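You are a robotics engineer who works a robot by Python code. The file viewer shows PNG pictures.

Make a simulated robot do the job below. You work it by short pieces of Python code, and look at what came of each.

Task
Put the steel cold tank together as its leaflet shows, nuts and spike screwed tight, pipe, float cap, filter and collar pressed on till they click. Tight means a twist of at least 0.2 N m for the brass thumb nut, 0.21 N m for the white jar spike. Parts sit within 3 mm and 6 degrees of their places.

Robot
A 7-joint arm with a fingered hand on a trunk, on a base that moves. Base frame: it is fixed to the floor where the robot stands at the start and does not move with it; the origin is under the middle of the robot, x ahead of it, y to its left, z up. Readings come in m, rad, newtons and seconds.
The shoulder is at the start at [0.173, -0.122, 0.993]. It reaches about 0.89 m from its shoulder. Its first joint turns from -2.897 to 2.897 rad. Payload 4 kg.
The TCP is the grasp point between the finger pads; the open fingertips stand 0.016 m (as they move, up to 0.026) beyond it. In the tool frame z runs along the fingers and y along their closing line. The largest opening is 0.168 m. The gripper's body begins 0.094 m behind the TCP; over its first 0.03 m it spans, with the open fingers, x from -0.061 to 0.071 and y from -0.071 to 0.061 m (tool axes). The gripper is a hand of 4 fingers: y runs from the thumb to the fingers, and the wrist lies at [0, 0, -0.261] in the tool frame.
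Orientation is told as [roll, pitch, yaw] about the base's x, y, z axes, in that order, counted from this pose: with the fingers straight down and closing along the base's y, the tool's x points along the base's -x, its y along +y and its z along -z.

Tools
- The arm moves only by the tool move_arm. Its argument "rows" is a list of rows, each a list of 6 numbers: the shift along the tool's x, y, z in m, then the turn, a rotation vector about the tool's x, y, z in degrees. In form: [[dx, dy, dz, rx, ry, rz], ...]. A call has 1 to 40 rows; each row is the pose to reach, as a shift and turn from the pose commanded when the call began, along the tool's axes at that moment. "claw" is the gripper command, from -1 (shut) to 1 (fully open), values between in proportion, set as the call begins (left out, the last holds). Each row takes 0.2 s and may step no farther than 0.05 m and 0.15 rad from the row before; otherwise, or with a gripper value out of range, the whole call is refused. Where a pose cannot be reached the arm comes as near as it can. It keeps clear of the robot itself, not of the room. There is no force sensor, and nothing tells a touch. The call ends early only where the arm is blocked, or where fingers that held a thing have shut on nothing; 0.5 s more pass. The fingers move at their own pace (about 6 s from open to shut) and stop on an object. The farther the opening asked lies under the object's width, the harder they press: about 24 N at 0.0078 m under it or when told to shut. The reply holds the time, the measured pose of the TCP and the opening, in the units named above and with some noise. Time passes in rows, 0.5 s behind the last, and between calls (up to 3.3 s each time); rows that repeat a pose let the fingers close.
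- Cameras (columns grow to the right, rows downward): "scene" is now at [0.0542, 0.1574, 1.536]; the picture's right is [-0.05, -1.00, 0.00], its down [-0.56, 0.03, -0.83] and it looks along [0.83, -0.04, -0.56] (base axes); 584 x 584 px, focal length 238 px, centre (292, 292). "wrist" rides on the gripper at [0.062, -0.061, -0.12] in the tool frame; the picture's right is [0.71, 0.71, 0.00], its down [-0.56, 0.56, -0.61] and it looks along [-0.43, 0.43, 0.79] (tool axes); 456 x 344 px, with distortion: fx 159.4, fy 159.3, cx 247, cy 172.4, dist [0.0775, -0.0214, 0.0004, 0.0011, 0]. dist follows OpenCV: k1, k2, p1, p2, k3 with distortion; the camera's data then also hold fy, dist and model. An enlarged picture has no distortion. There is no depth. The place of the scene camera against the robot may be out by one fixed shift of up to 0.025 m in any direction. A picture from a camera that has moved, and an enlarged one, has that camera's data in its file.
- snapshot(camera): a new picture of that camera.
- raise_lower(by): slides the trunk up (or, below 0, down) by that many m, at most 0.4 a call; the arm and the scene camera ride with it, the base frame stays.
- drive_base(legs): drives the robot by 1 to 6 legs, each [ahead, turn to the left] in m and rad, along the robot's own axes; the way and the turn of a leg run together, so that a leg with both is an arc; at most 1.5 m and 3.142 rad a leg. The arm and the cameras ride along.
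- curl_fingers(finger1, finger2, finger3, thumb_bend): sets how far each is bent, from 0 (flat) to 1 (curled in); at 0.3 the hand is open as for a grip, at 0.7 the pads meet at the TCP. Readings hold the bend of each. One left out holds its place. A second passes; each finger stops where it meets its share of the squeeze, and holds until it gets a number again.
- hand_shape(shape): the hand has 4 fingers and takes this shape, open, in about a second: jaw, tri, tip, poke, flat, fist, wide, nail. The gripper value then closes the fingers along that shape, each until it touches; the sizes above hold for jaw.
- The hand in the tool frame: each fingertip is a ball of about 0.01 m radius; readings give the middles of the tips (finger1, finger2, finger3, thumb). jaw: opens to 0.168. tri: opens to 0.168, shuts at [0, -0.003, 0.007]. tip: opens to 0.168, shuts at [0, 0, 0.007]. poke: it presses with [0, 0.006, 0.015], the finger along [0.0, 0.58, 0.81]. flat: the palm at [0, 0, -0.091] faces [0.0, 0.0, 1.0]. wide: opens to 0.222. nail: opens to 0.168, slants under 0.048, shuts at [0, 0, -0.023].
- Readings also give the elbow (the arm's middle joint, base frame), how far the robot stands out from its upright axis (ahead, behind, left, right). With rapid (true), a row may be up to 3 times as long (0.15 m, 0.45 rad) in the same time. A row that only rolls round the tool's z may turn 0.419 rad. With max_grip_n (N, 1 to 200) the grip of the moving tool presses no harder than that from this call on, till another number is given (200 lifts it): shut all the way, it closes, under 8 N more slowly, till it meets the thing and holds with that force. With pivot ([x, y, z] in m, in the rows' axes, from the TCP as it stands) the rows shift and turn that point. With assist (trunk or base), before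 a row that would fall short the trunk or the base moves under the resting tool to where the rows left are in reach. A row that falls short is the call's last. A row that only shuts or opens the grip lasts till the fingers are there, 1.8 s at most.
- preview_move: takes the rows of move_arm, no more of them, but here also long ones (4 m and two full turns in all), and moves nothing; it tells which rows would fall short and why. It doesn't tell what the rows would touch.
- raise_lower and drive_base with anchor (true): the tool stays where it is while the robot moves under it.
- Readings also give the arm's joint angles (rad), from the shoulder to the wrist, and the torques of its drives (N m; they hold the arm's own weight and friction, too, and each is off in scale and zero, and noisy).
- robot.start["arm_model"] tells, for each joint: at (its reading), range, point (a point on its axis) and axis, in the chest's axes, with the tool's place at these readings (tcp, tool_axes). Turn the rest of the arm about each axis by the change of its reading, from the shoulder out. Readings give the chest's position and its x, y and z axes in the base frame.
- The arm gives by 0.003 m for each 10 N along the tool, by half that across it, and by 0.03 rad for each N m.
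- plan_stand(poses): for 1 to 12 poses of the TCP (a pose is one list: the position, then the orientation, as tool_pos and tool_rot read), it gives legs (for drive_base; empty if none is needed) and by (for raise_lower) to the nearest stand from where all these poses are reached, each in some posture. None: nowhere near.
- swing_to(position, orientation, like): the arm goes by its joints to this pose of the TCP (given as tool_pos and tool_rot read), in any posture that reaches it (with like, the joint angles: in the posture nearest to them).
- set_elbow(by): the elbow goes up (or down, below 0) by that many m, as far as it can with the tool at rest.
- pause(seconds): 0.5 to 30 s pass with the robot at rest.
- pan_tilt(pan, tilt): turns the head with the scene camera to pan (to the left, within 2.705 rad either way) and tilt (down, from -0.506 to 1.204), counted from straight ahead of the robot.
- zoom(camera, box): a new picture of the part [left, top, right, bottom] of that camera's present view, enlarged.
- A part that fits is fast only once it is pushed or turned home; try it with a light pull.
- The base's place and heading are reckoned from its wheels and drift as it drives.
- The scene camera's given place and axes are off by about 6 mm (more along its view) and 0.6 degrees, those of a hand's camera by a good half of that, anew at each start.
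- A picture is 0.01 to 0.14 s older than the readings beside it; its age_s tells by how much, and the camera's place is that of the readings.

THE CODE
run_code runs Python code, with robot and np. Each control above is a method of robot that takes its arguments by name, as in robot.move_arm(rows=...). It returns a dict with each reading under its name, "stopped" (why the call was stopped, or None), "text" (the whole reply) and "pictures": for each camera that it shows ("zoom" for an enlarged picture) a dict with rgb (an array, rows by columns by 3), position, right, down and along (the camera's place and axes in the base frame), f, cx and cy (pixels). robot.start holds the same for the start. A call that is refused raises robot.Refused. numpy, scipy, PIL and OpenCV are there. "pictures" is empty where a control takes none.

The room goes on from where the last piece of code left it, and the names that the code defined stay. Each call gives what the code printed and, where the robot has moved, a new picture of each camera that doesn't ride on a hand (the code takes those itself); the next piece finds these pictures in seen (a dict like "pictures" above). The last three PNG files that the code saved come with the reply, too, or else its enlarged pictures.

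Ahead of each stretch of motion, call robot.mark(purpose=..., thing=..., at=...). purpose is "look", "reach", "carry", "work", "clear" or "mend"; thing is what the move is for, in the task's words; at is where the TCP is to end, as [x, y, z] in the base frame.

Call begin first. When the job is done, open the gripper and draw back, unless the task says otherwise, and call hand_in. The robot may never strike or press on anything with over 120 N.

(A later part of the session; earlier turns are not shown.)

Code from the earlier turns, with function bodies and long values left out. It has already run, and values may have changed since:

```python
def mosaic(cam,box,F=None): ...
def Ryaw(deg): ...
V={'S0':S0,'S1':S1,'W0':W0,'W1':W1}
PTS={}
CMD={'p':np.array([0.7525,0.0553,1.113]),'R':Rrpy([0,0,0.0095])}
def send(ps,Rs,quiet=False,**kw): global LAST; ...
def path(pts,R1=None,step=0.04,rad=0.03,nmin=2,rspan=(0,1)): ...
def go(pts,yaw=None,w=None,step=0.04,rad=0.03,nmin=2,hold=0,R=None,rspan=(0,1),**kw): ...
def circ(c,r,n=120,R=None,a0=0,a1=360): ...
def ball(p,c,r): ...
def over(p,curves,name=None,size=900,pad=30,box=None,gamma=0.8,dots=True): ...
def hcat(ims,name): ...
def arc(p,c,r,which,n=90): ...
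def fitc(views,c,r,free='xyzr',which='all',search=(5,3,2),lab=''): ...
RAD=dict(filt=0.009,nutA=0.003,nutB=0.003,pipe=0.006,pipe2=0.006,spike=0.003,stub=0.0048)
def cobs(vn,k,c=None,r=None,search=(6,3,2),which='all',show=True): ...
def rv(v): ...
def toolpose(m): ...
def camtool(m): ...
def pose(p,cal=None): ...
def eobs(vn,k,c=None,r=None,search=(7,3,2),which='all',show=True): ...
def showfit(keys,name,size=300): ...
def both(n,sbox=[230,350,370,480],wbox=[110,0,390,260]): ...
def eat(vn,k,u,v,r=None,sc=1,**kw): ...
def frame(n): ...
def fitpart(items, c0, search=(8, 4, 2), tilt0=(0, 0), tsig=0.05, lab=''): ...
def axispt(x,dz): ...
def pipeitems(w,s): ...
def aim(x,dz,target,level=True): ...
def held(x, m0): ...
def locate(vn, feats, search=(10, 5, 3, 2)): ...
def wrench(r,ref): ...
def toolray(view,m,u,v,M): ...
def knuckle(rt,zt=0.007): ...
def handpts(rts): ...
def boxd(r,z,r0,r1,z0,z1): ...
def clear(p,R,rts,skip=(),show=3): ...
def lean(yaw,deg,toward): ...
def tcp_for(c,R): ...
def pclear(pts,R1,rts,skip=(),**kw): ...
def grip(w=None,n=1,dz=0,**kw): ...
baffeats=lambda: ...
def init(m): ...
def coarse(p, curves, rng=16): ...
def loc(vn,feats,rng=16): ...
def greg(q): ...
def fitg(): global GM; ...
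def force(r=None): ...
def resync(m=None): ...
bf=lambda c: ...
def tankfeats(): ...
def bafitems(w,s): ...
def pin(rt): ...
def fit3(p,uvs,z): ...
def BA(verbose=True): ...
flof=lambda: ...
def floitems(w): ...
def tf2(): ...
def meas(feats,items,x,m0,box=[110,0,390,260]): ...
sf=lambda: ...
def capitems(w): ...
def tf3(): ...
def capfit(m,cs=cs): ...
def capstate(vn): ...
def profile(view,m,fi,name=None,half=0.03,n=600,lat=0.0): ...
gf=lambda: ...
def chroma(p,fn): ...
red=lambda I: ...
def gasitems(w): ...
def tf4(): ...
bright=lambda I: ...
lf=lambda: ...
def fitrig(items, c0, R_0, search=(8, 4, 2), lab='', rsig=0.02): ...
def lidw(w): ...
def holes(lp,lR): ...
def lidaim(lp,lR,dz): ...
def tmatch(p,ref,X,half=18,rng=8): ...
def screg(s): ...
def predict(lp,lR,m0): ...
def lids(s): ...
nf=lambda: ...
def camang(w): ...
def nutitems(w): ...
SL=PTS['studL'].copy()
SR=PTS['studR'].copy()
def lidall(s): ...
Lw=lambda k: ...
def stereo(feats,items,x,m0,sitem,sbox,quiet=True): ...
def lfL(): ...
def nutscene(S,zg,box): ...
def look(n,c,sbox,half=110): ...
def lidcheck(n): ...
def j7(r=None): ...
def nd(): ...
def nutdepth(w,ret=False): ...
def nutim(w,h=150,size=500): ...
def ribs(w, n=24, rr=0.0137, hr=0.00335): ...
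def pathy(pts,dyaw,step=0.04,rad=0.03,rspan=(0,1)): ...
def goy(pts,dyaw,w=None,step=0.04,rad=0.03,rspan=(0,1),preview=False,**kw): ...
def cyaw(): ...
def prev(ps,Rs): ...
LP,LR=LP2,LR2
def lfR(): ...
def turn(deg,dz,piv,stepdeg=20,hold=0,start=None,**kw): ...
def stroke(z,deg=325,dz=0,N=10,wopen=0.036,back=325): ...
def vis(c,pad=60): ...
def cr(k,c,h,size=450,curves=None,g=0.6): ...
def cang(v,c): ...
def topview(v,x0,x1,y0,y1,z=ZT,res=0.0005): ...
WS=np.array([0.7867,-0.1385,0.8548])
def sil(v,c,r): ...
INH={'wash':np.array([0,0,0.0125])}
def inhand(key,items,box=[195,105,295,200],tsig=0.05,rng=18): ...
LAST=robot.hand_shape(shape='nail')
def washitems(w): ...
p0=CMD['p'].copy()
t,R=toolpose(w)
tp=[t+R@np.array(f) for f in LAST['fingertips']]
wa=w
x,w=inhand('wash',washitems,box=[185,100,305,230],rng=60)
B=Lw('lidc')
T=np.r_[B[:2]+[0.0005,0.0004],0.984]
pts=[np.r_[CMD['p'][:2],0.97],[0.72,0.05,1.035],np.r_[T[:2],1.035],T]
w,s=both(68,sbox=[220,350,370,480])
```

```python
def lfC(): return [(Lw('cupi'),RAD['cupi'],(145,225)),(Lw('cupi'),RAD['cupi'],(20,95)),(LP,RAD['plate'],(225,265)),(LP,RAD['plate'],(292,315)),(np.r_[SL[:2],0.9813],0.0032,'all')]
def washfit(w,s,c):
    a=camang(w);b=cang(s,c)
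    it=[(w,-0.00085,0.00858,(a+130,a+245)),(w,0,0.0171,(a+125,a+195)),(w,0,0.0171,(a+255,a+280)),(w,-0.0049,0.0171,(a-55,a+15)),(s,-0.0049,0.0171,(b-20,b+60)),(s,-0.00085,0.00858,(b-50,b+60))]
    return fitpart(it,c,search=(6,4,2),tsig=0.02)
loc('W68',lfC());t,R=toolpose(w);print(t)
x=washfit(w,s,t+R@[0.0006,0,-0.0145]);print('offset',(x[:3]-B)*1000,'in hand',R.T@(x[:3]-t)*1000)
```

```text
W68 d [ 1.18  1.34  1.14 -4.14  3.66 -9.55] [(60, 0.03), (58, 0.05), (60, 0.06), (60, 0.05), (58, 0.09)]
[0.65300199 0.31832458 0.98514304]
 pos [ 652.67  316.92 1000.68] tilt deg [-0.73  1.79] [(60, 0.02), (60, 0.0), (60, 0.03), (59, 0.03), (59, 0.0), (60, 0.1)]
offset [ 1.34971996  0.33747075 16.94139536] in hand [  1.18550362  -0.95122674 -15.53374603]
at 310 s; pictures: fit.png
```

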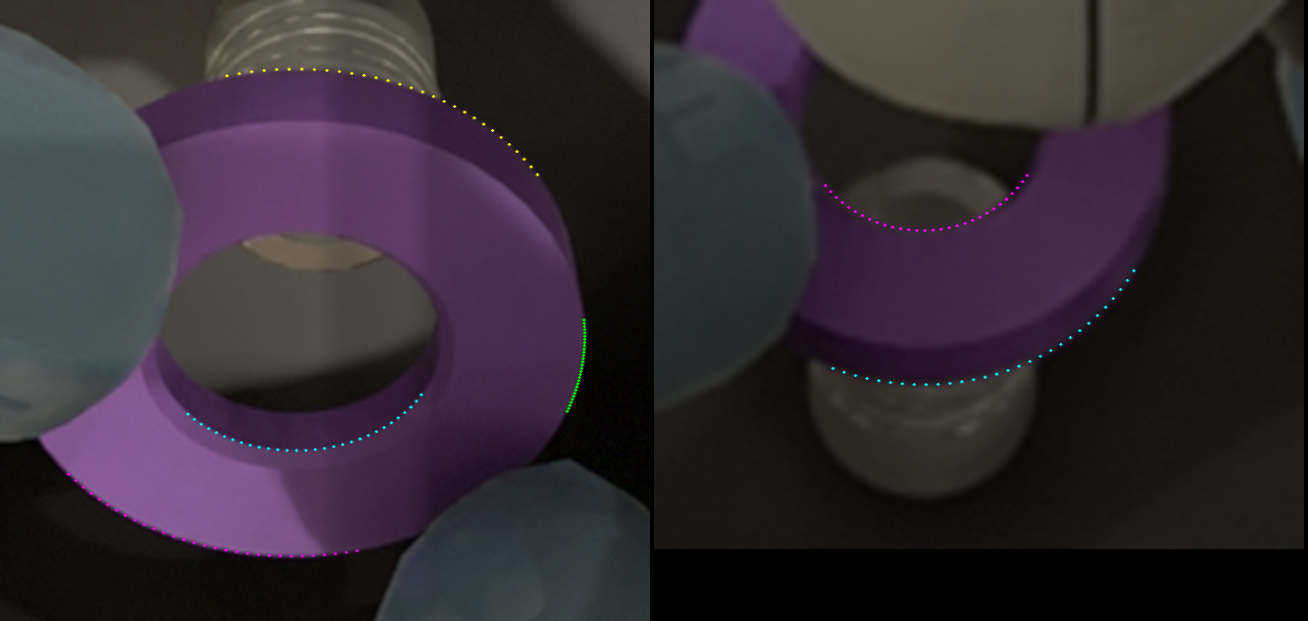

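```python
go(CMD['p']+[-0.001,-0.0003,-0.011],step=0.005);force();print(LAST['fingertips'])
w,s=both(69,sbox=[220,350,370,480]);screg(s);loc('W69',lfC());t,R=toolpose(w);print(t)
x=washfit(w,s,t+R@[0.0011,-0.0009,-0.0155]);print('offset',(x[:3]-B)*1000,'in hand',R.T@(x[:3]-t)*1000)
```

```text
t 311.5 cmd [0.6508 0.3167 0.973 ] pos [0.6511, 0.3183, 0.9756] rot [0.0, 0.0, 0.647] gap 0.025 q [1.265, -2.061, 0.267, 1.712, -0.002, 1.164, -1.408]
  dtq [-0.59  0.44  0.27 -0.23 -0.06  0.13  0.02]  force on hand [-0.6 -0.8 -0.3] moment [ 0.18 -0.33  0.02] pos-cmd [0.3 1.6 2.6] tq [-0.37, 0.52, -10.66, -6.96, -0.14, 0.06, 0.03]
[[0.1073, 0.0003, 0.0005], [-0.0004, 0.0214, -0.0243], [-0.1106, 0.0008, -0.0017], [0.0009, -0.0221, -0.0244]]
scene shift [[-0.12, -0.46], [-0.08, -0.48], [0.12, -0.52], [0.5, 0.03]]
W69 d [ 0.95  2.1   1.82 -3.58 -0.04 -3.31] [(60, 0.03), (60, 0.05), (59, 0.05), (60, 0.04), (57, 0.09)]
[0.65177536 0.31878423 0.97481824]
 pos [651.35 317.49 990.2 ] tilt deg [-1.49  1.66] [(60, 0.0), (60, 0.01), (60, 0.04), (60, 0.04), (60, 0.08), (57, 0.2)]
offset [0.02560485 0.90997537 6.45509444] in hand [  1.15028063  -0.82250133 -15.37477747]
at 311 s; pictures: scene, fit.png
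```

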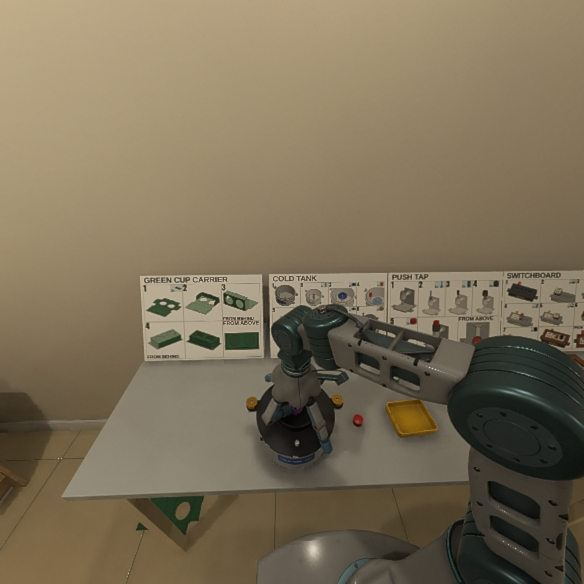

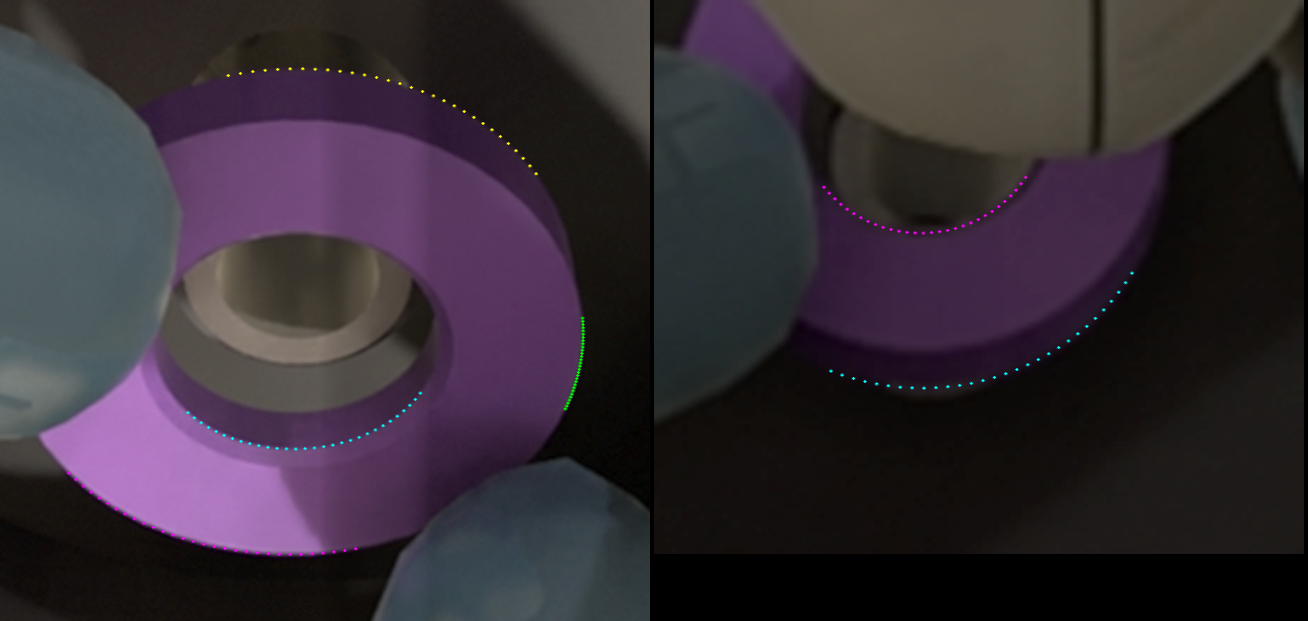

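```python
p0=CMD['p'].copy()
send([p0+[0,-0.0006,-0.001],p0+[0,-0.0007,-0.0032]],[CMD['R']]*2);force();print(LAST['fingertips'])
w,s=both(70,sbox=[220,350,370,480]);screg(s);loc('W70',lfC());t,R=toolpose(w);print(t)
x=washfit(w,s,t+R@[0.0011,-0.0009,-0.0155]);print('offset',(x[:3]-B)*1000,'in hand',R.T@(x[:3]-t)*1000)
```

```text
t 312.0 cmd [0.6508 0.316  0.9698] pos [0.6517, 0.3174, 0.9718] rot [0.002, 0.002, 0.647] gap 0.0252 q [1.269, -2.059, 0.269, 1.719, -0.003, 1.154, -1.412]
  dtq [-0.64  0.23  1.23  0.15 -0.16 -0.08  0.02]  force on hand [-0.8 -1.5  2.3] moment [ 0.12 -0.35  0.02] pos-cmd [0.9 1.4 2. ] tq [-0.42, 0.31, -9.71, -6.57, -0.24, -0.15, 0.03]
[[0.1073, 0.0003, 0.0005], [-0.0004, 0.0214, -0.0243], [-0.1106, 0.0008, -0.0017], [0.0009, -0.0221, -0.0244]]
scene shift [[-0.28, -0.12], [-0.0, -0.12], [-0.36, -0.1], [0.34, 0.16]]
W70 d [ 1.15  1.62  2.24 -3.24  0.34 -3.87] [(60, 0.03), (60, 0.05), (60, 0.06), (60, 0.04), (57, 0.09)]
[0.65197118 0.31760366 0.97204272]
 pos [651.59 316.27 987.48] tilt deg [-1.05  1.61] [(60, 0.0), (60, 0.0), (60, 0.03), (60, 0.0), (60, 0.1), (56, 0.1)]
offset [ 0.26689529 -0.30671983  3.73407903] in hand [  1.13670333  -0.87167851 -15.42947844]
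at 312 s; pictures: scene, fit.png
```

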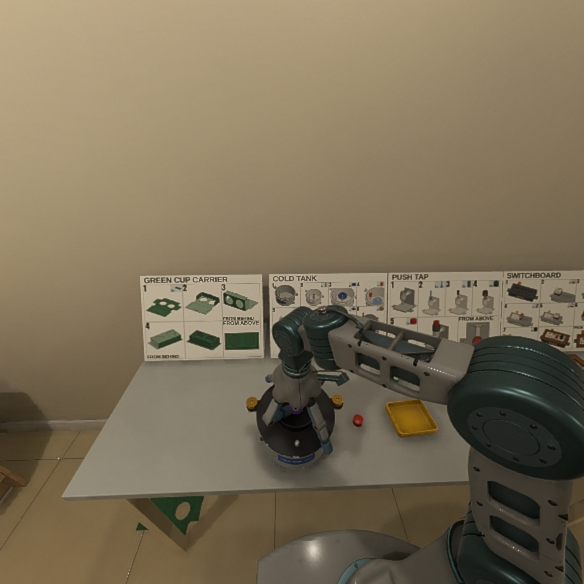

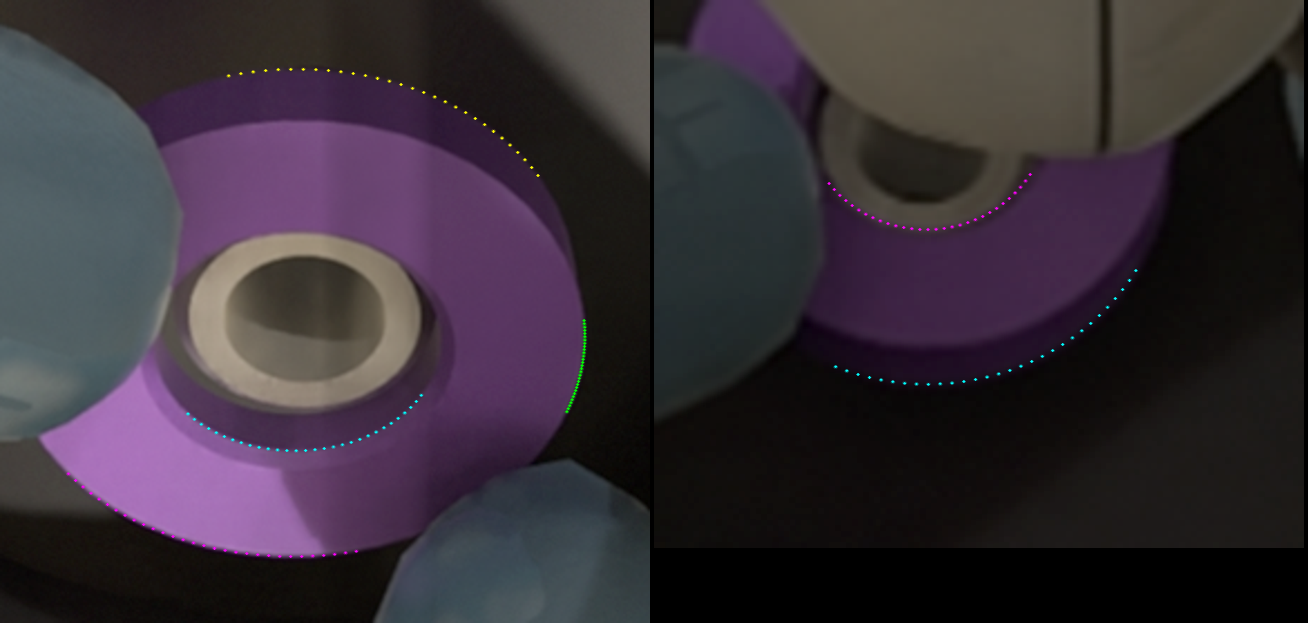

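```python
robot.mark(purpose="clear",thing="purple washer",at=[0.66,0.30,1.04])
grip(0.031,1,0.001);force();print(LAST['fingertips'])
w,s=both(71,sbox=[220,350,370,480]);screg(s);loc('W71',lfC())
Wc=np.r_[B[:2],0.9725]
hcat([cr(w,Wc,260,700,curves=[circ(Wc,0.0171,60)]),cr(s,Wc,100,700,curves=[circ(Wc,0.0171,60)])],'a.png')
```

```text
t 313.1 cmd [0.6508 0.316  0.9708] pos [0.6516, 0.3175, 0.9722] rot [0.002, 0.0, 0.647] gap 0.0308 q [1.267, -2.059, 0.267, 1.719, -0.003, 1.155, -1.412]
  dtq [-0.15  0.1   0.68  0.35 -0.03  0.05 -0.01]  force on hand [-0.2 -0.2  1.5] moment [ 0.05 -0.1  -0.01] pos-cmd [0.8 1.5 1.4] tq [0.07, 0.18, -10.24, -6.37, -0.11, -0.03, 0.0]
[[0.1073, 0.0003, 0.0005], [0.0005, 0.0226, -0.0242], [-0.1106, 0.0008, -0.0017], [0.0, -0.0246, -0.0239]]
scene shift [[-0.3, -0.16], [-0.16, -0.19], [0.24, -0.21], [0.32, 0.15]]
W71 d [ 1.09  1.76  1.67 -3.08  0.17 -3.69] [(60, 0.03), (60, 0.05), (60, 0.06), (60, 0.04), (57, 0.09)]
at 313 s; pictures: scene, a.png
```

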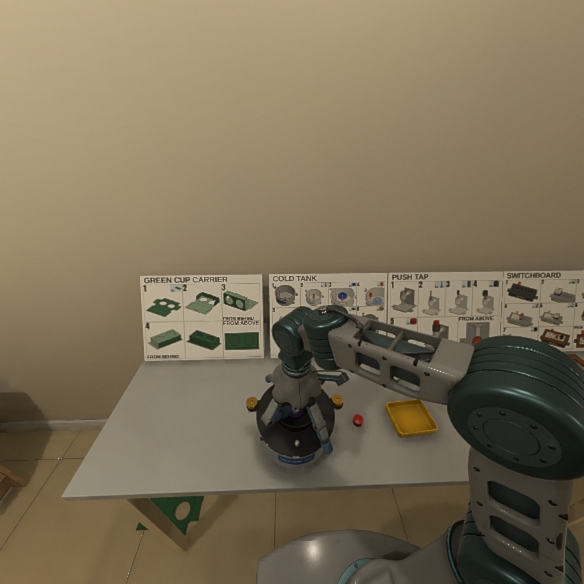

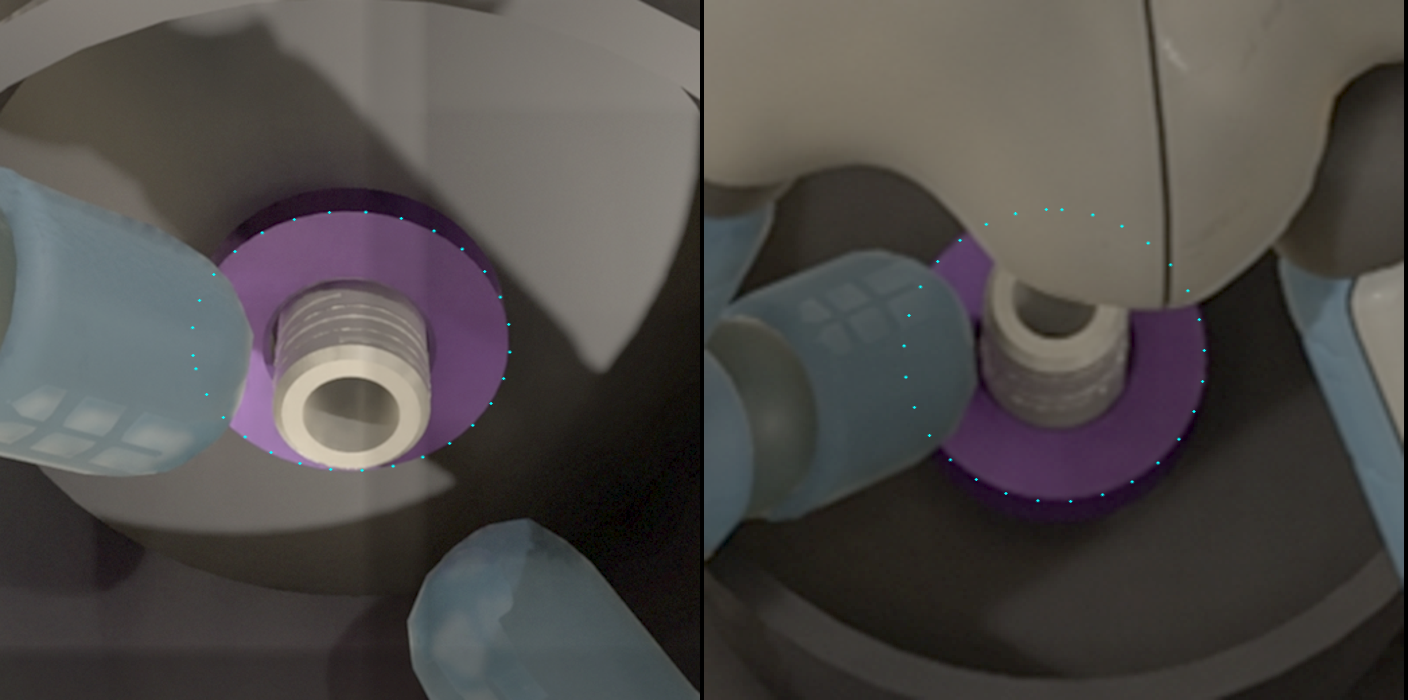

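```python
SP=PTS['spike'].copy();print(SP)
vs=[V['S1'],V['S31'],V['W31'],V['S65']]
bt=fitc([V['W31']],np.r_[SP[:2],0.869],0.016,'zr','near',search=(14,6,3,2),lab='base top')
cv=[circ(bt[:3],bt[3],50),circ(np.r_[SP[:2],0.851],bt[3],50),circ(bt[:3],0.009,30),circ(SP,0.003,20),circ(SP-[0,0,0.009],0.009,30)]
hcat([cr(k,SP-[0,0,0.025],h,600,curves=cv) for k,h in(('S65',60),('W31',200),('W53',200))],'a.png')
for z in (0.998,0.995,0.992,0.990):
    print(z,[clear(np.r_[B[:2],z],Ryaw(37),rt,skip=('wall','gasket','flange','lid','boss'),show=1) for rt in(0.023,0.027,0.029)])
```

```text
[ 0.86327088 -0.02816882  0.90040565]
base top [863.27 -28.17 866.5   16.18] mad 0.04 [86]
0.998 [{'cup': 6.3}, {'cup': 3.3}, {'cup': 1.9}]
0.995 [{'cup': 4.5}, {'cup': 1.7}, {'cup': 0.2}]
0.992 [{'cup': 2.8}, {'cup': -0.1}, {'cup': -1.5}]
0.99 [{'cup': 1.6}, {'cup': -1.1}, {'cup': -2.5}]
at 313 s; pictures: a.png
```

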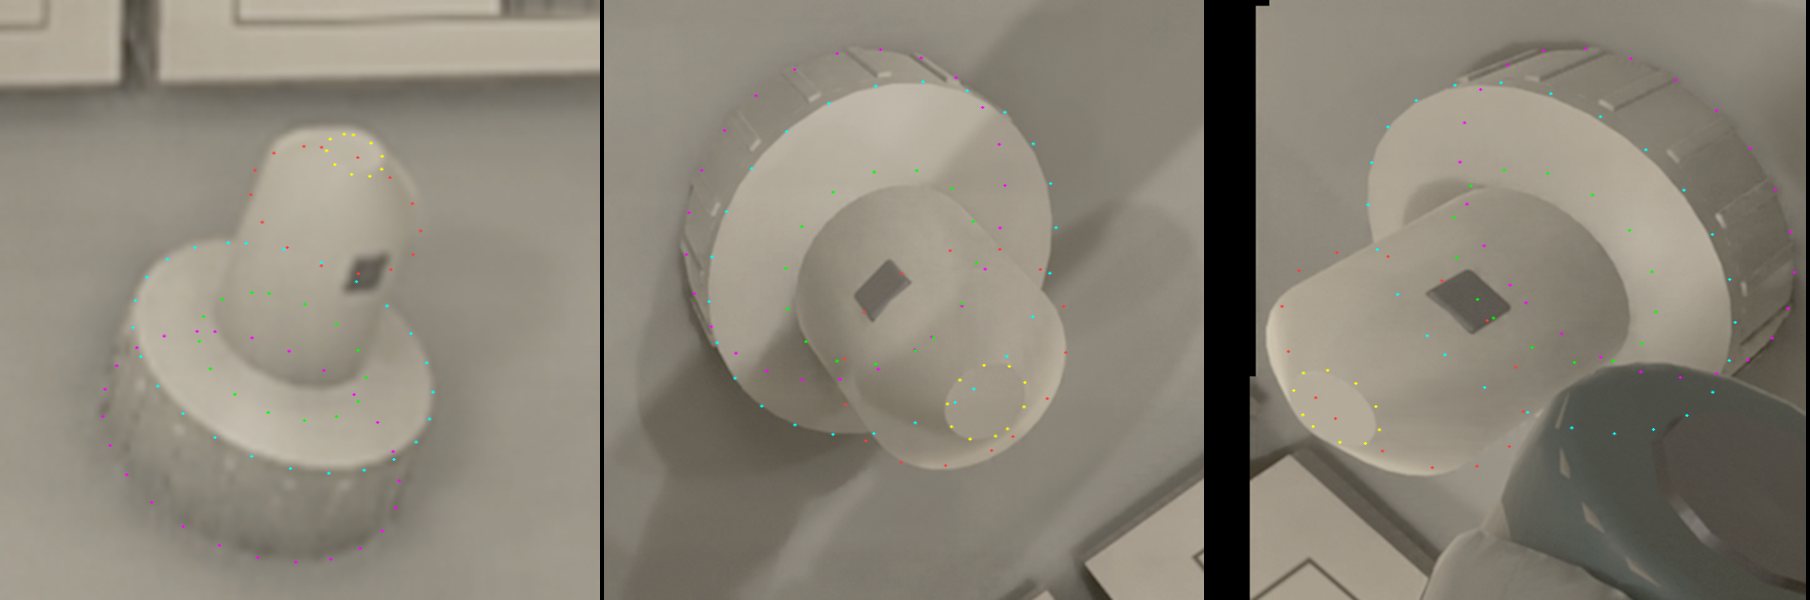

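```python
go([np.r_[CMD['p'][:2],1.02],[0.66,0.30,1.04]],rad=0.015)
robot.mark(purpose="reach",thing="white jar spike",at=[0.8633,-0.0282,0.869])
LAST=robot.hand_shape(shape='jaw')
T=np.r_[SP[:2],0.922]
pts=[[0.76,0.14,1.04],np.r_[T[:2],0.99],T]
go(pts,yaw=45,w=0.044,nmin=23,max_grip_n=200);print(LAST['fingertips'])
w,s=look(72,SP,[260,310,440,480])
```

```text
t 314.0 cmd [0.66 0.3  1.04] pos [0.6579, 0.3017, 1.042] rot [0.002, -0.002, 0.647] gap 0.0308 q [1.213, -1.969, 0.162, 1.611, -0.012, 1.367, -1.438]
t 320.0 cmd [ 0.8633 -0.0282  0.922 ] pos [0.8633, -0.0266, 0.9228] rot [-0.001, -0.003, 0.782] gap 0.0437 q [1.306, -1.152, 0.737, 1.164, -0.009, 1.237, -2.487]
[[0.0317, -0.0004, 0.0072], [0.0002, 0.0314, 0.0075], [-0.0324, -0.0007, 0.0066], [0.001, -0.0327, 0.0068]]
scene shift [[0.01, -0.05], [-0.19, -0.18], [-0.47, 0.03], [-0.48, 0.15]]
tool [ 0.8638 -0.0258  0.9222]
at 320 s; pictures: scene, fit.png
```

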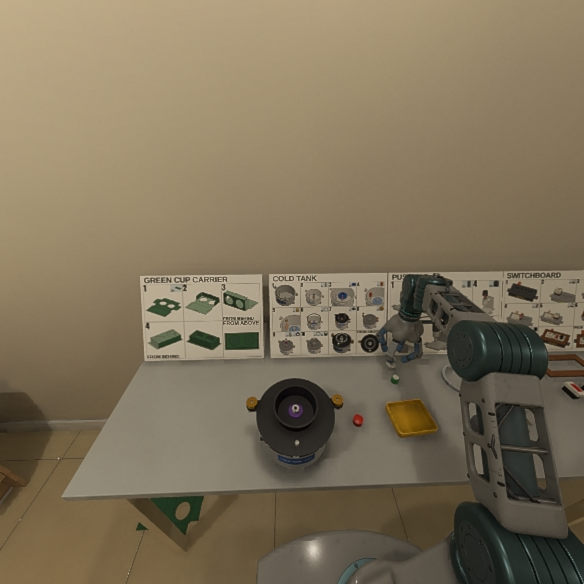

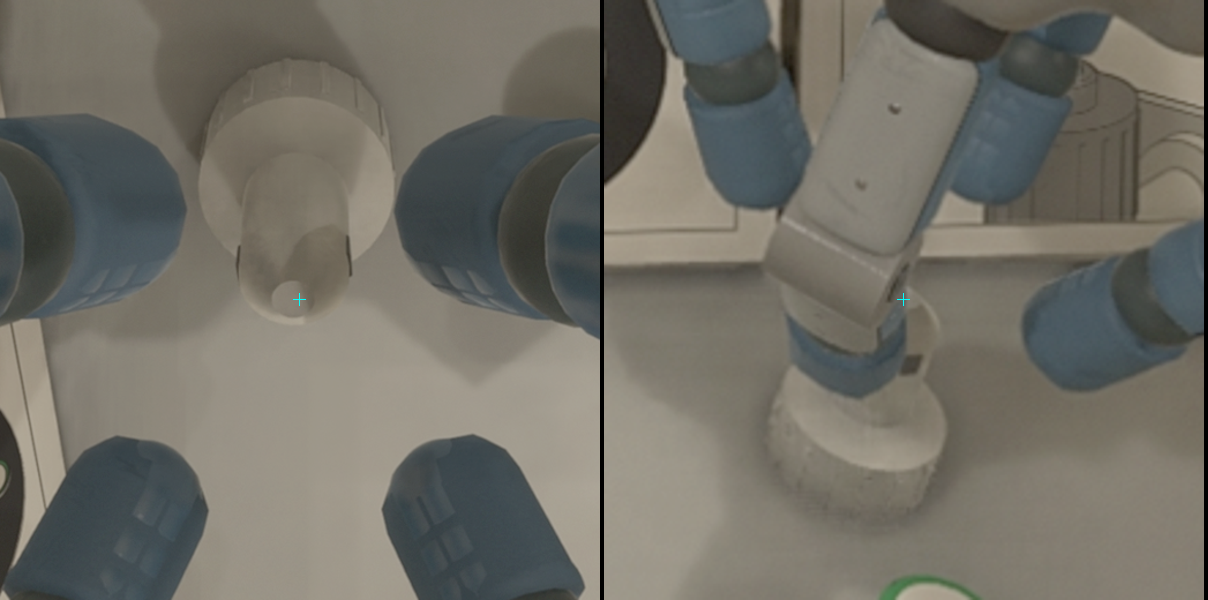

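```python
T=np.r_[CMD['p'][:2]+[0.0004,-0.0018],0.8685]
pclear([np.r_[T[:2],0.90],T],CMD['R'],0.031)
go([np.r_[T[:2],0.90],T],step=0.018,w=0.040);force();print(LAST['fingertips'])
def spitems(w):
    a=camang(w);return [(w,0,0.016,(a-14,a+14)),(w,0,0.016,(a+84,a+108)),(w,0,0.016,(a+252,a+276)),(w,0.0339,0.003,'all')]
INH['spike']=np.array([0,0,0.0025])
x,w=inhand('spike',spitems,box=[185,110,305,250],rng=25,tsig=0.02)
c=x[:3];hcat([cr(w,c+[0,0,0.015],260,800,curves=[circ(c,0.016,60),circ(c+[0,0,0.0339],0.003,20),circ(c-[0,0,0.0155],0.016,60),circ(c+[0,0,0.025],0.0083,40)])],'a.png')
```

```text
min clearance (('leaflet', 16.0), 6) of 7
t 321.5 cmd [ 0.8637 -0.03    0.8685] pos [0.8628, -0.0287, 0.869] rot [-0.001, -0.003, 0.782] gap 0.0404 q [1.319, -1.164, 0.817, 1.218, -0.007, 1.105, -2.492]
  dtq [ 0.3  -0.25  0.08  0.16  0.03 -0.09  0.  ]  force on hand [ 0.3 -0.   0.5] moment [0.05 0.16 0.  ] pos-cmd [-0.9  1.3  0.5] tq [0.52, -0.17, -15.76, -6.46, -0.05, -0.17, 0.01]
[[0.0291, 0.001, 0.0068], [0.0001, 0.0295, 0.0073], [-0.0295, -0.0001, 0.0066], [-0.0007, -0.0298, 0.0061]]
t 321.5 in hand [-0.45  0.29  1.7 ] deg [0.18 0.15] [(60, 0.0), (60, 0.0), (60, 0.0), (58, 0.03)]
at 322 s; pictures: scene, fit.png, a.png
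```

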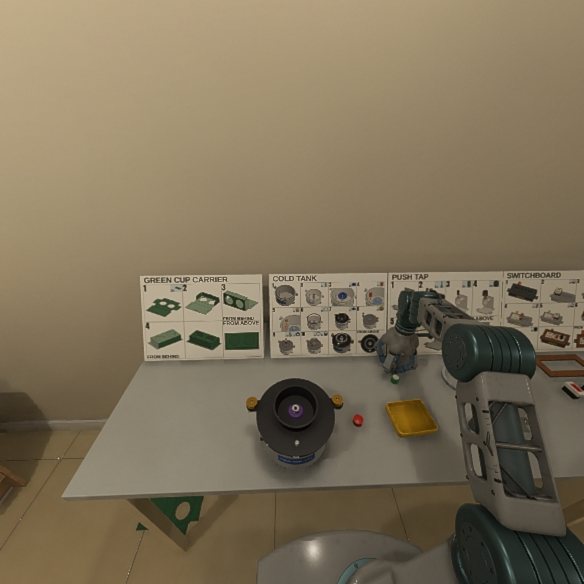

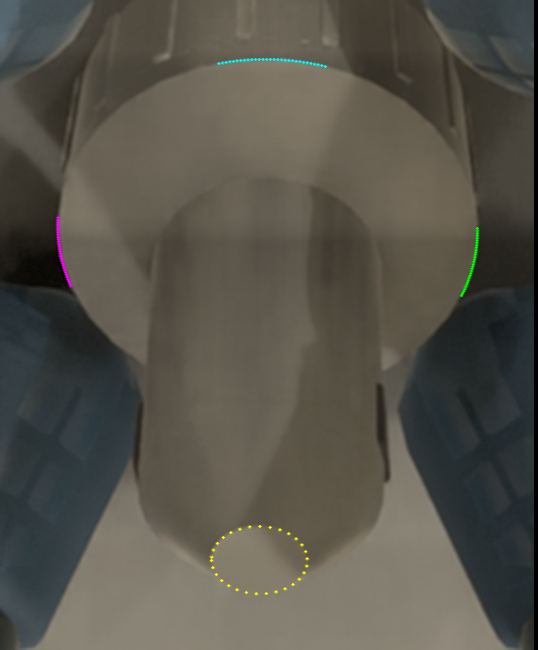

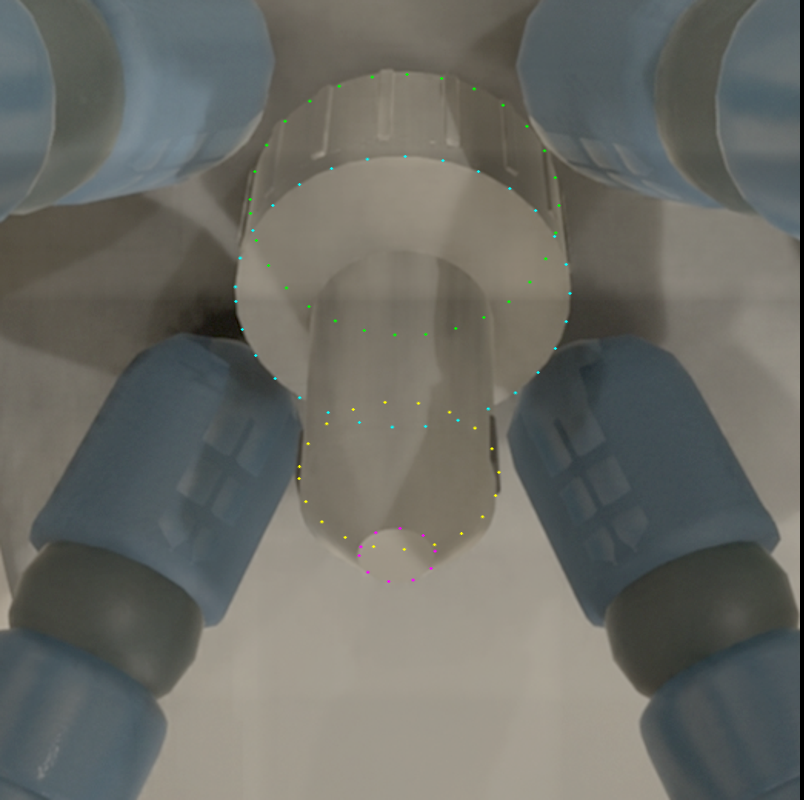

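```python
grip(None,1,0,max_grip_n=14);force();print(LAST['fingertips'])
def spitems(w):
    a=camang(w);return [(w,0,0.016,(a-12,a+12)),(w,0,0.016,(a+84,a+104)),(w,0,0.016,(a+256,a+276)),(w,0.0339,0.003,'all')]
x,m0=inhand('spike',spitems,box=[185,110,305,250],rng=15,tsig=0.02)
if np.abs(x[3:]).max()<0.04 and abs(INH['spike'][2]-0.0017)<0.002:
    robot.mark(purpose="carry",thing="white jar spike",at=[float(B[0]),float(B[1]),0.997])
    T=np.r_[B[:2]+[-0.0004,-0.0008],1.004]
    pts=[np.r_[CMD['p'][:2],0.95],[0.74,0.15,1.035],np.r_[T[:2],1.035],T]
    pclear(pts,Ryaw(117),0.023,rspan=(0.25,0.92),rad=0.025)
    ps,Rs=path(pts,Ryaw(117),0.04,0.025,2,(0.25,0.92));prev(ps,Rs)
```

```text
t 322.8 cmd [ 0.8637 -0.03    0.8685] pos [0.8628, -0.0286, 0.8691] rot [-0.001, -0.003, 0.782] gap 0.0308 q [1.319, -1.164, 0.817, 1.218, -0.007, 1.103, -2.492]
  dtq [-0.16  0.16  0.05 -0.17  0.01  0.01 -0.02]  force on hand [-0.5  0.2 -0.1] moment [-0.01 -0.12 -0.02] pos-cmd [-0.9  1.4  0.6] tq [0.06, 0.24, -15.79, -6.8, -0.07, -0.07, -0.01]
[[0.0218, -0.0001, 0.0061], [0.0002, 0.0214, 0.0066], [-0.0222, -0.0006, 0.0064], [0.0, -0.023, 0.0042]]
t 322.8 in hand [ 0.08 -1.26  0.28] deg [-0.95  0.26] [(60, 0.03), (60, 0.0), (60, 0.0), (58, 0.01)]
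min clearance (('cup', 9.1), 39) of 40
16 every row is in reach
fingertips at the last pose, as now bent (base frame): [[0.661, 0.298, 0.999], [0.632, 0.308, 0.999], [0.641, 0.337, 0.999], [0.671, 0.328, 1.0]]
at 323 s; pictures: scene, fit.png
```

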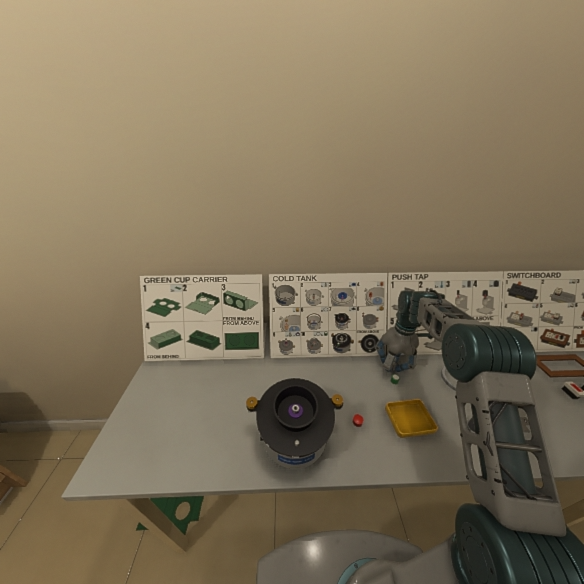

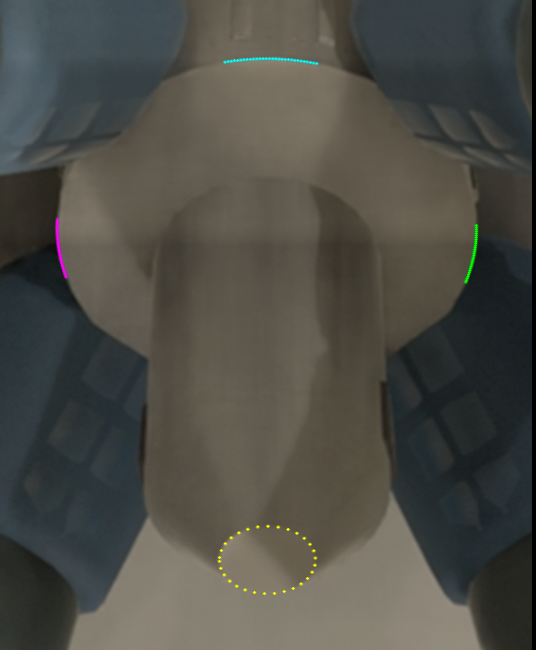

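```python
T=np.r_[B[:2]+[-0.0012,-0.0014],1.0025]
pts=[np.r_[CMD['p'][:2],0.95],[0.74,0.15,1.035],np.r_[T[:2],1.035],T]
go(pts,yaw=117,rspan=(0.25,0.92),rad=0.025);force();print(LAST['fingertips'])
w,s=both(73,sbox=[220,350,370,480]);screg(s);init(w);print(toolpose(w)[0])
hcat([over(w,[circ(Lw('lidc'),RAD['lidc'],30),circ(Lw('cupi'),RAD['cupi'],72),circ(Lw('vent'),0.004,20),circ(LP,RAD['plate'],72),circ(SR,0.002,20),circ(SL,0.002,20)],None,900,box=[0,0,w['rgb'].shape[1],w['rgb'].shape[0]],gamma=0.6),cr(s,B,150,700,curves=[circ(Lw('lidc'),RAD['lidc'],30),circ(Lw('cupi'),RAD['cupi'],72)])],'a.png')
```

```text
t 326.4 cmd [0.6501 0.3152 1.0025] pos [0.6487, 0.3166, 1.0033] rot [0.003, -0.001, 2.04] gap 0.0303 q [1.225, -2.028, 0.211, 1.684, -0.002, 1.251, -2.796]
  dtq [-0.24  0.53  0.2  -0.53 -0.08 -0.11  0.02]  force on hand [-1.2 -0.9 -0.3] moment [-0.   -0.35  0.02] pos-cmd [-1.4  1.4  0.8] tq [-0.02, 0.61, -10.24, -7.39, -0.16, -0.18, 0.03]
[[0.0218, -0.0001, 0.0061], [0.0002, 0.0214, 0.0066], [-0.0222, -0.0006, 0.0064], [0.0, -0.023, 0.0042]]
scene shift [[0.04, -0.17], [0.09, -0.21], [0.32, -0.34], [1.0, 0.29]]
[0.64973141 0.31645038 1.0039916 ]
at 326 s; pictures: scene, a.png
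```

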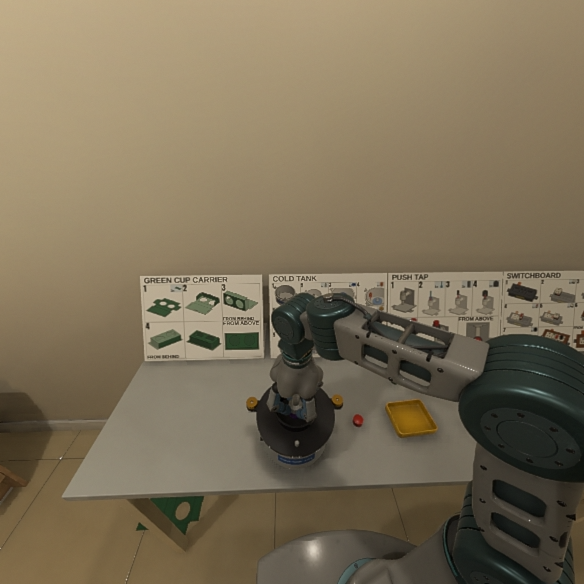

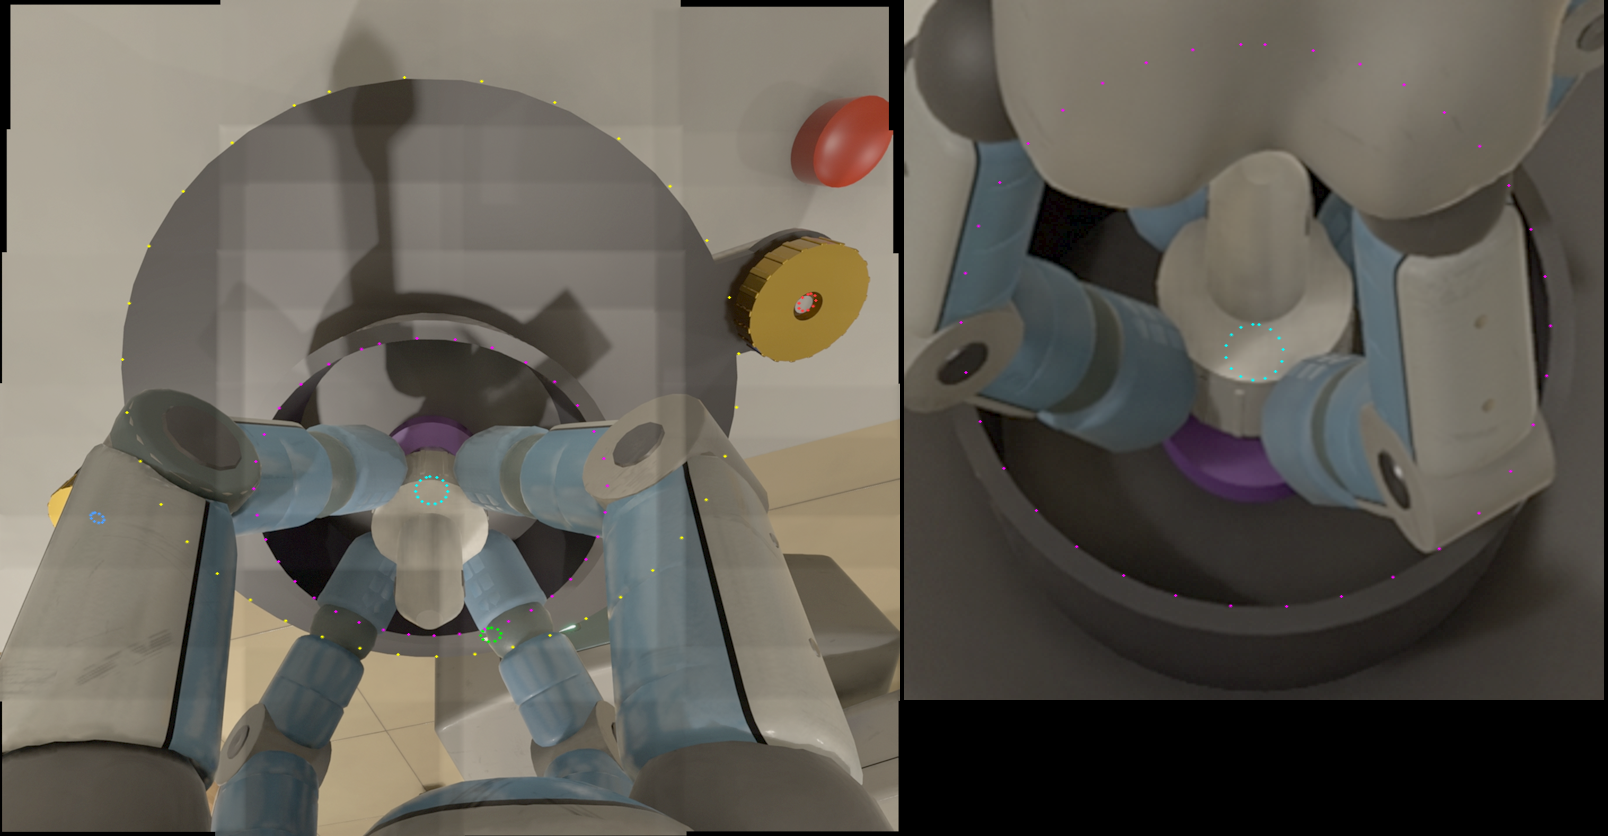

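```python
def lfT(w):
    a=camang(w);return [(Lw('cupi'),RAD['cupi'],(a-50,a+50)),(Lw('cupi'),RAD['cupi'],(a+110,a+135)),(Lw('cupi'),RAD['cupi'],(a+225,a+250)),(LP,RAD['plate'],(a-45,a+45)),(LP,RAD['plate'],(a+168,a+192))]
def spfit(n):
    w,s=V['W%d'%n],V['S%d'%n];init(w);loc('W%d'%n,lfT(w));t,R=toolpose(w);c=t+R@INH['spike'];b=cang(s,c)
    x=fitpart(spitems(w)+[(s,0,0.016,(b-130,b-75)),(s,0,0.016,(b-35,b+15))],c,search=(6,4,2),tsig=0.03)
    print('bottom offset',((axispt(x,-0.0155)-B)*1000).round(2),'in hand',(R.T@(x[:3]-t)*1000).round(2));return x
x=spfit(73)
```

```text
W73 d [-0.2   0.83  1.73 -0.4   0.72  0.  ] [(59, 0.06), (56, 0.05), (50, 0.05), (58, 0.04), (60, 0.09)]
 pos [ 650.97  316.63 1003.52] tilt deg [-0.65 -0.48] [(60, 0.04), (60, 0.0), (60, 0.11), (50, 0.1), (60, 0.19), (60, 0.01)]
bottom offset [-0.17  0.18  4.28] in hand [-0.08 -1.22  0.71]
at 326 s; pictures: fit.png
```

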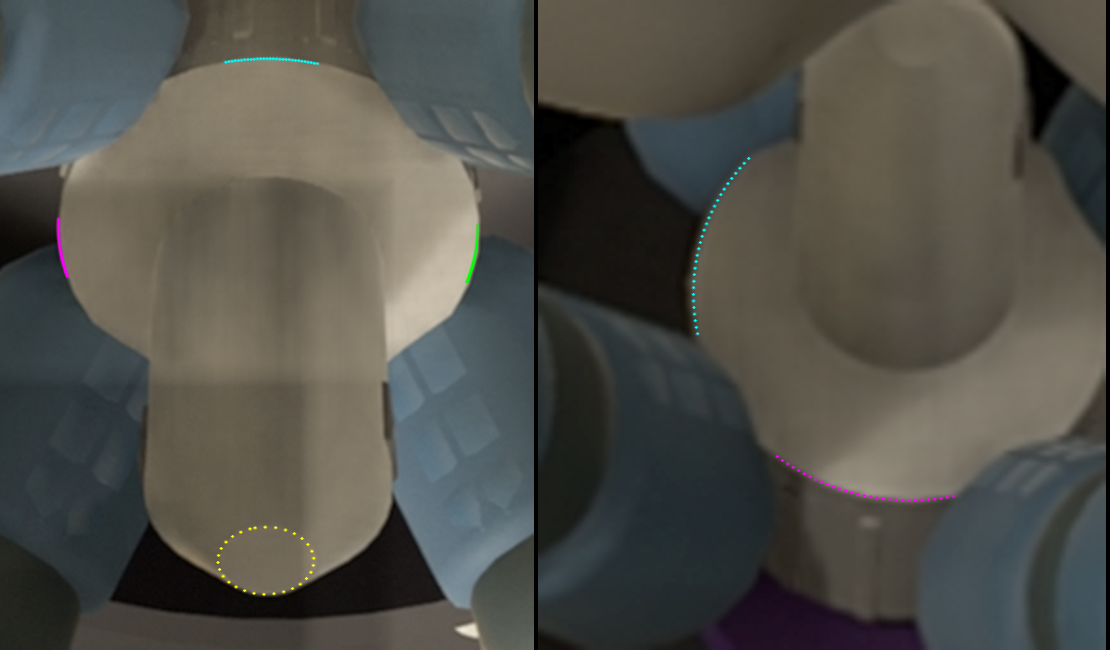

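```python
go(CMD['p']+[0.0001,-0.0001,-0.009],step=0.004);F=force()
k=0
while F[2]<2.5 and k<3:
    go(CMD['p']+[0,0,-0.002],step=0.004,nmin=1);F=force();k+=1
w,s=both(74,sbox=[220,350,370,480]);screg(s);x=spfit(74)
```

```text
t 327.5 cmd [0.6502 0.3151 0.9935] pos [0.6504, 0.3163, 0.9943] rot [0.003, -0.001, 2.04] gap 0.0302 q [1.229, -2.028, 0.222, 1.702, -0.003, 1.222, -2.798]
  dtq [-0.35  1.16  0.26 -1.17  0.27 -0.66 -0.05]  force on hand [-4.4 -1.4  0.1] moment [ 0.21 -0.33 -0.05] pos-cmd [0.2 1.2 0.8] tq [-0.13, 1.24, -10.26, -7.99, 0.19, -0.73, -0.04]
t 327.9 cmd [0.6502 0.3151 0.9915] pos [0.6503, 0.3163, 0.9941] rot [0.002, -0.001, 2.04] gap 0.0302 q [1.229, -2.03, 0.22, 1.705, -0.003, 1.218, -2.798]
  dtq [-0.14  0.2   1.74  1.01  0.14 -0.48 -0.04]  force on hand [-1.7 -0.7  5.3] moment [ 0.03  0.08 -0.03] pos-cmd [0.1 1.2 2.6] tq [0.08, 0.28, -8.76, -5.81, 0.06, -0.55, -0.03]
scene shift [[0.05, 0.03], [-0.04, -0.04], [-0.08, -0.19], [1.1, 0.57]]
W74 d [0.18 0.82 3.62 0.09 0.06 0.  ] [(56, 0.05), (57, 0.05), (49, 0.04), (58, 0.04), (60, 0.09)]
 pos [651.38 316.55 994.67] tilt deg [-0.51  0.04] [(60, 0.04), (60, 0.0), (60, 0.08), (54, 0.06), (60, 0.1), (60, 0.0)]
bottom offset [ 0.19 -0.04 -4.58] in hand [-0.14 -1.17  0.46]
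at 328 s; pictures: scene, fit.png
```

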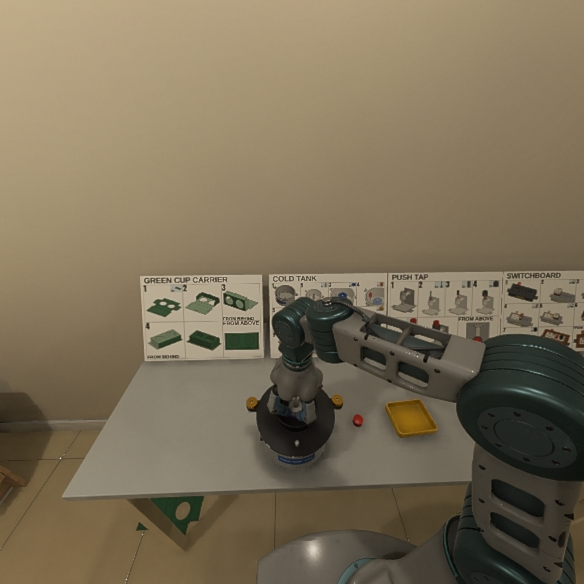

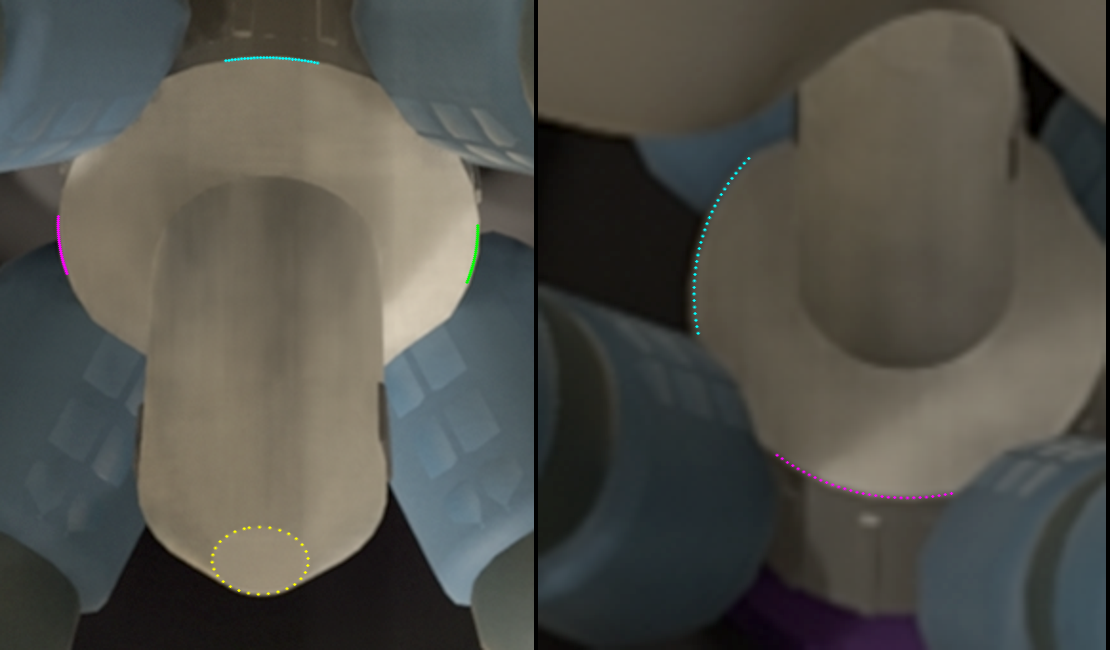

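```python
st=CMD['p']+[-0.0003,-0.0001,0];piv=st+CMD['R']@np.array([-0.00014,-0.00117,0]);print(piv)
robot.mark(purpose="work",thing="white jar spike",at=[float(piv[0]),float(piv[1]),0.99])
turn(322,-0.0013,piv,stepdeg=20,start=st);force()
w,s=both(75,sbox=[220,350,370,480]);screg(s);x=spfit(75)
```

```text
[0.65090005 0.31563755 0.9915    ]
t 332.0 cmd [0.6505 0.3145 0.9902] pos [0.6505, 0.3162, 0.993] rot [-0.001, 0.004, 2.706] gap 0.0303 q [1.293, -2.084, 0.255, 1.665, 0.007, 1.22, 2.8]
  dtq [-0.8  -0.29  1.46  0.44 -0.08 -0.91 -0.02]  force on hand [-1.8 -2.8  4.9] moment [ 0.02  0.1  -0.01] pos-cmd [-0.   1.7  2.8] tq [-0.58, -0.21, -9.44, -6.39, -0.15, -0.98, -0.01]
scene shift [[-0.25, -0.15], [-0.12, -0.11], [0.24, -0.09], [-0.01, 0.0]]
W75 d [ 0.46  0.94  2.92  0.25 -4.97 -0.  ] [(50, 0.06), (58, 0.05), (51, 0.08), (60, 0.04), (60, 0.09)]
 pos [651.45 316.64 992.92] tilt deg [-0.55 -0.18] [(60, 0.04), (60, 0.04), (60, 0.04), (57, 0.08), (22, 0.5), (30, 0.09)]
bottom offset [ 0.28  0.11 -6.32] in hand [-0.08 -1.26  0.2 ]
at 332 s; pictures: scene, fit.png
```

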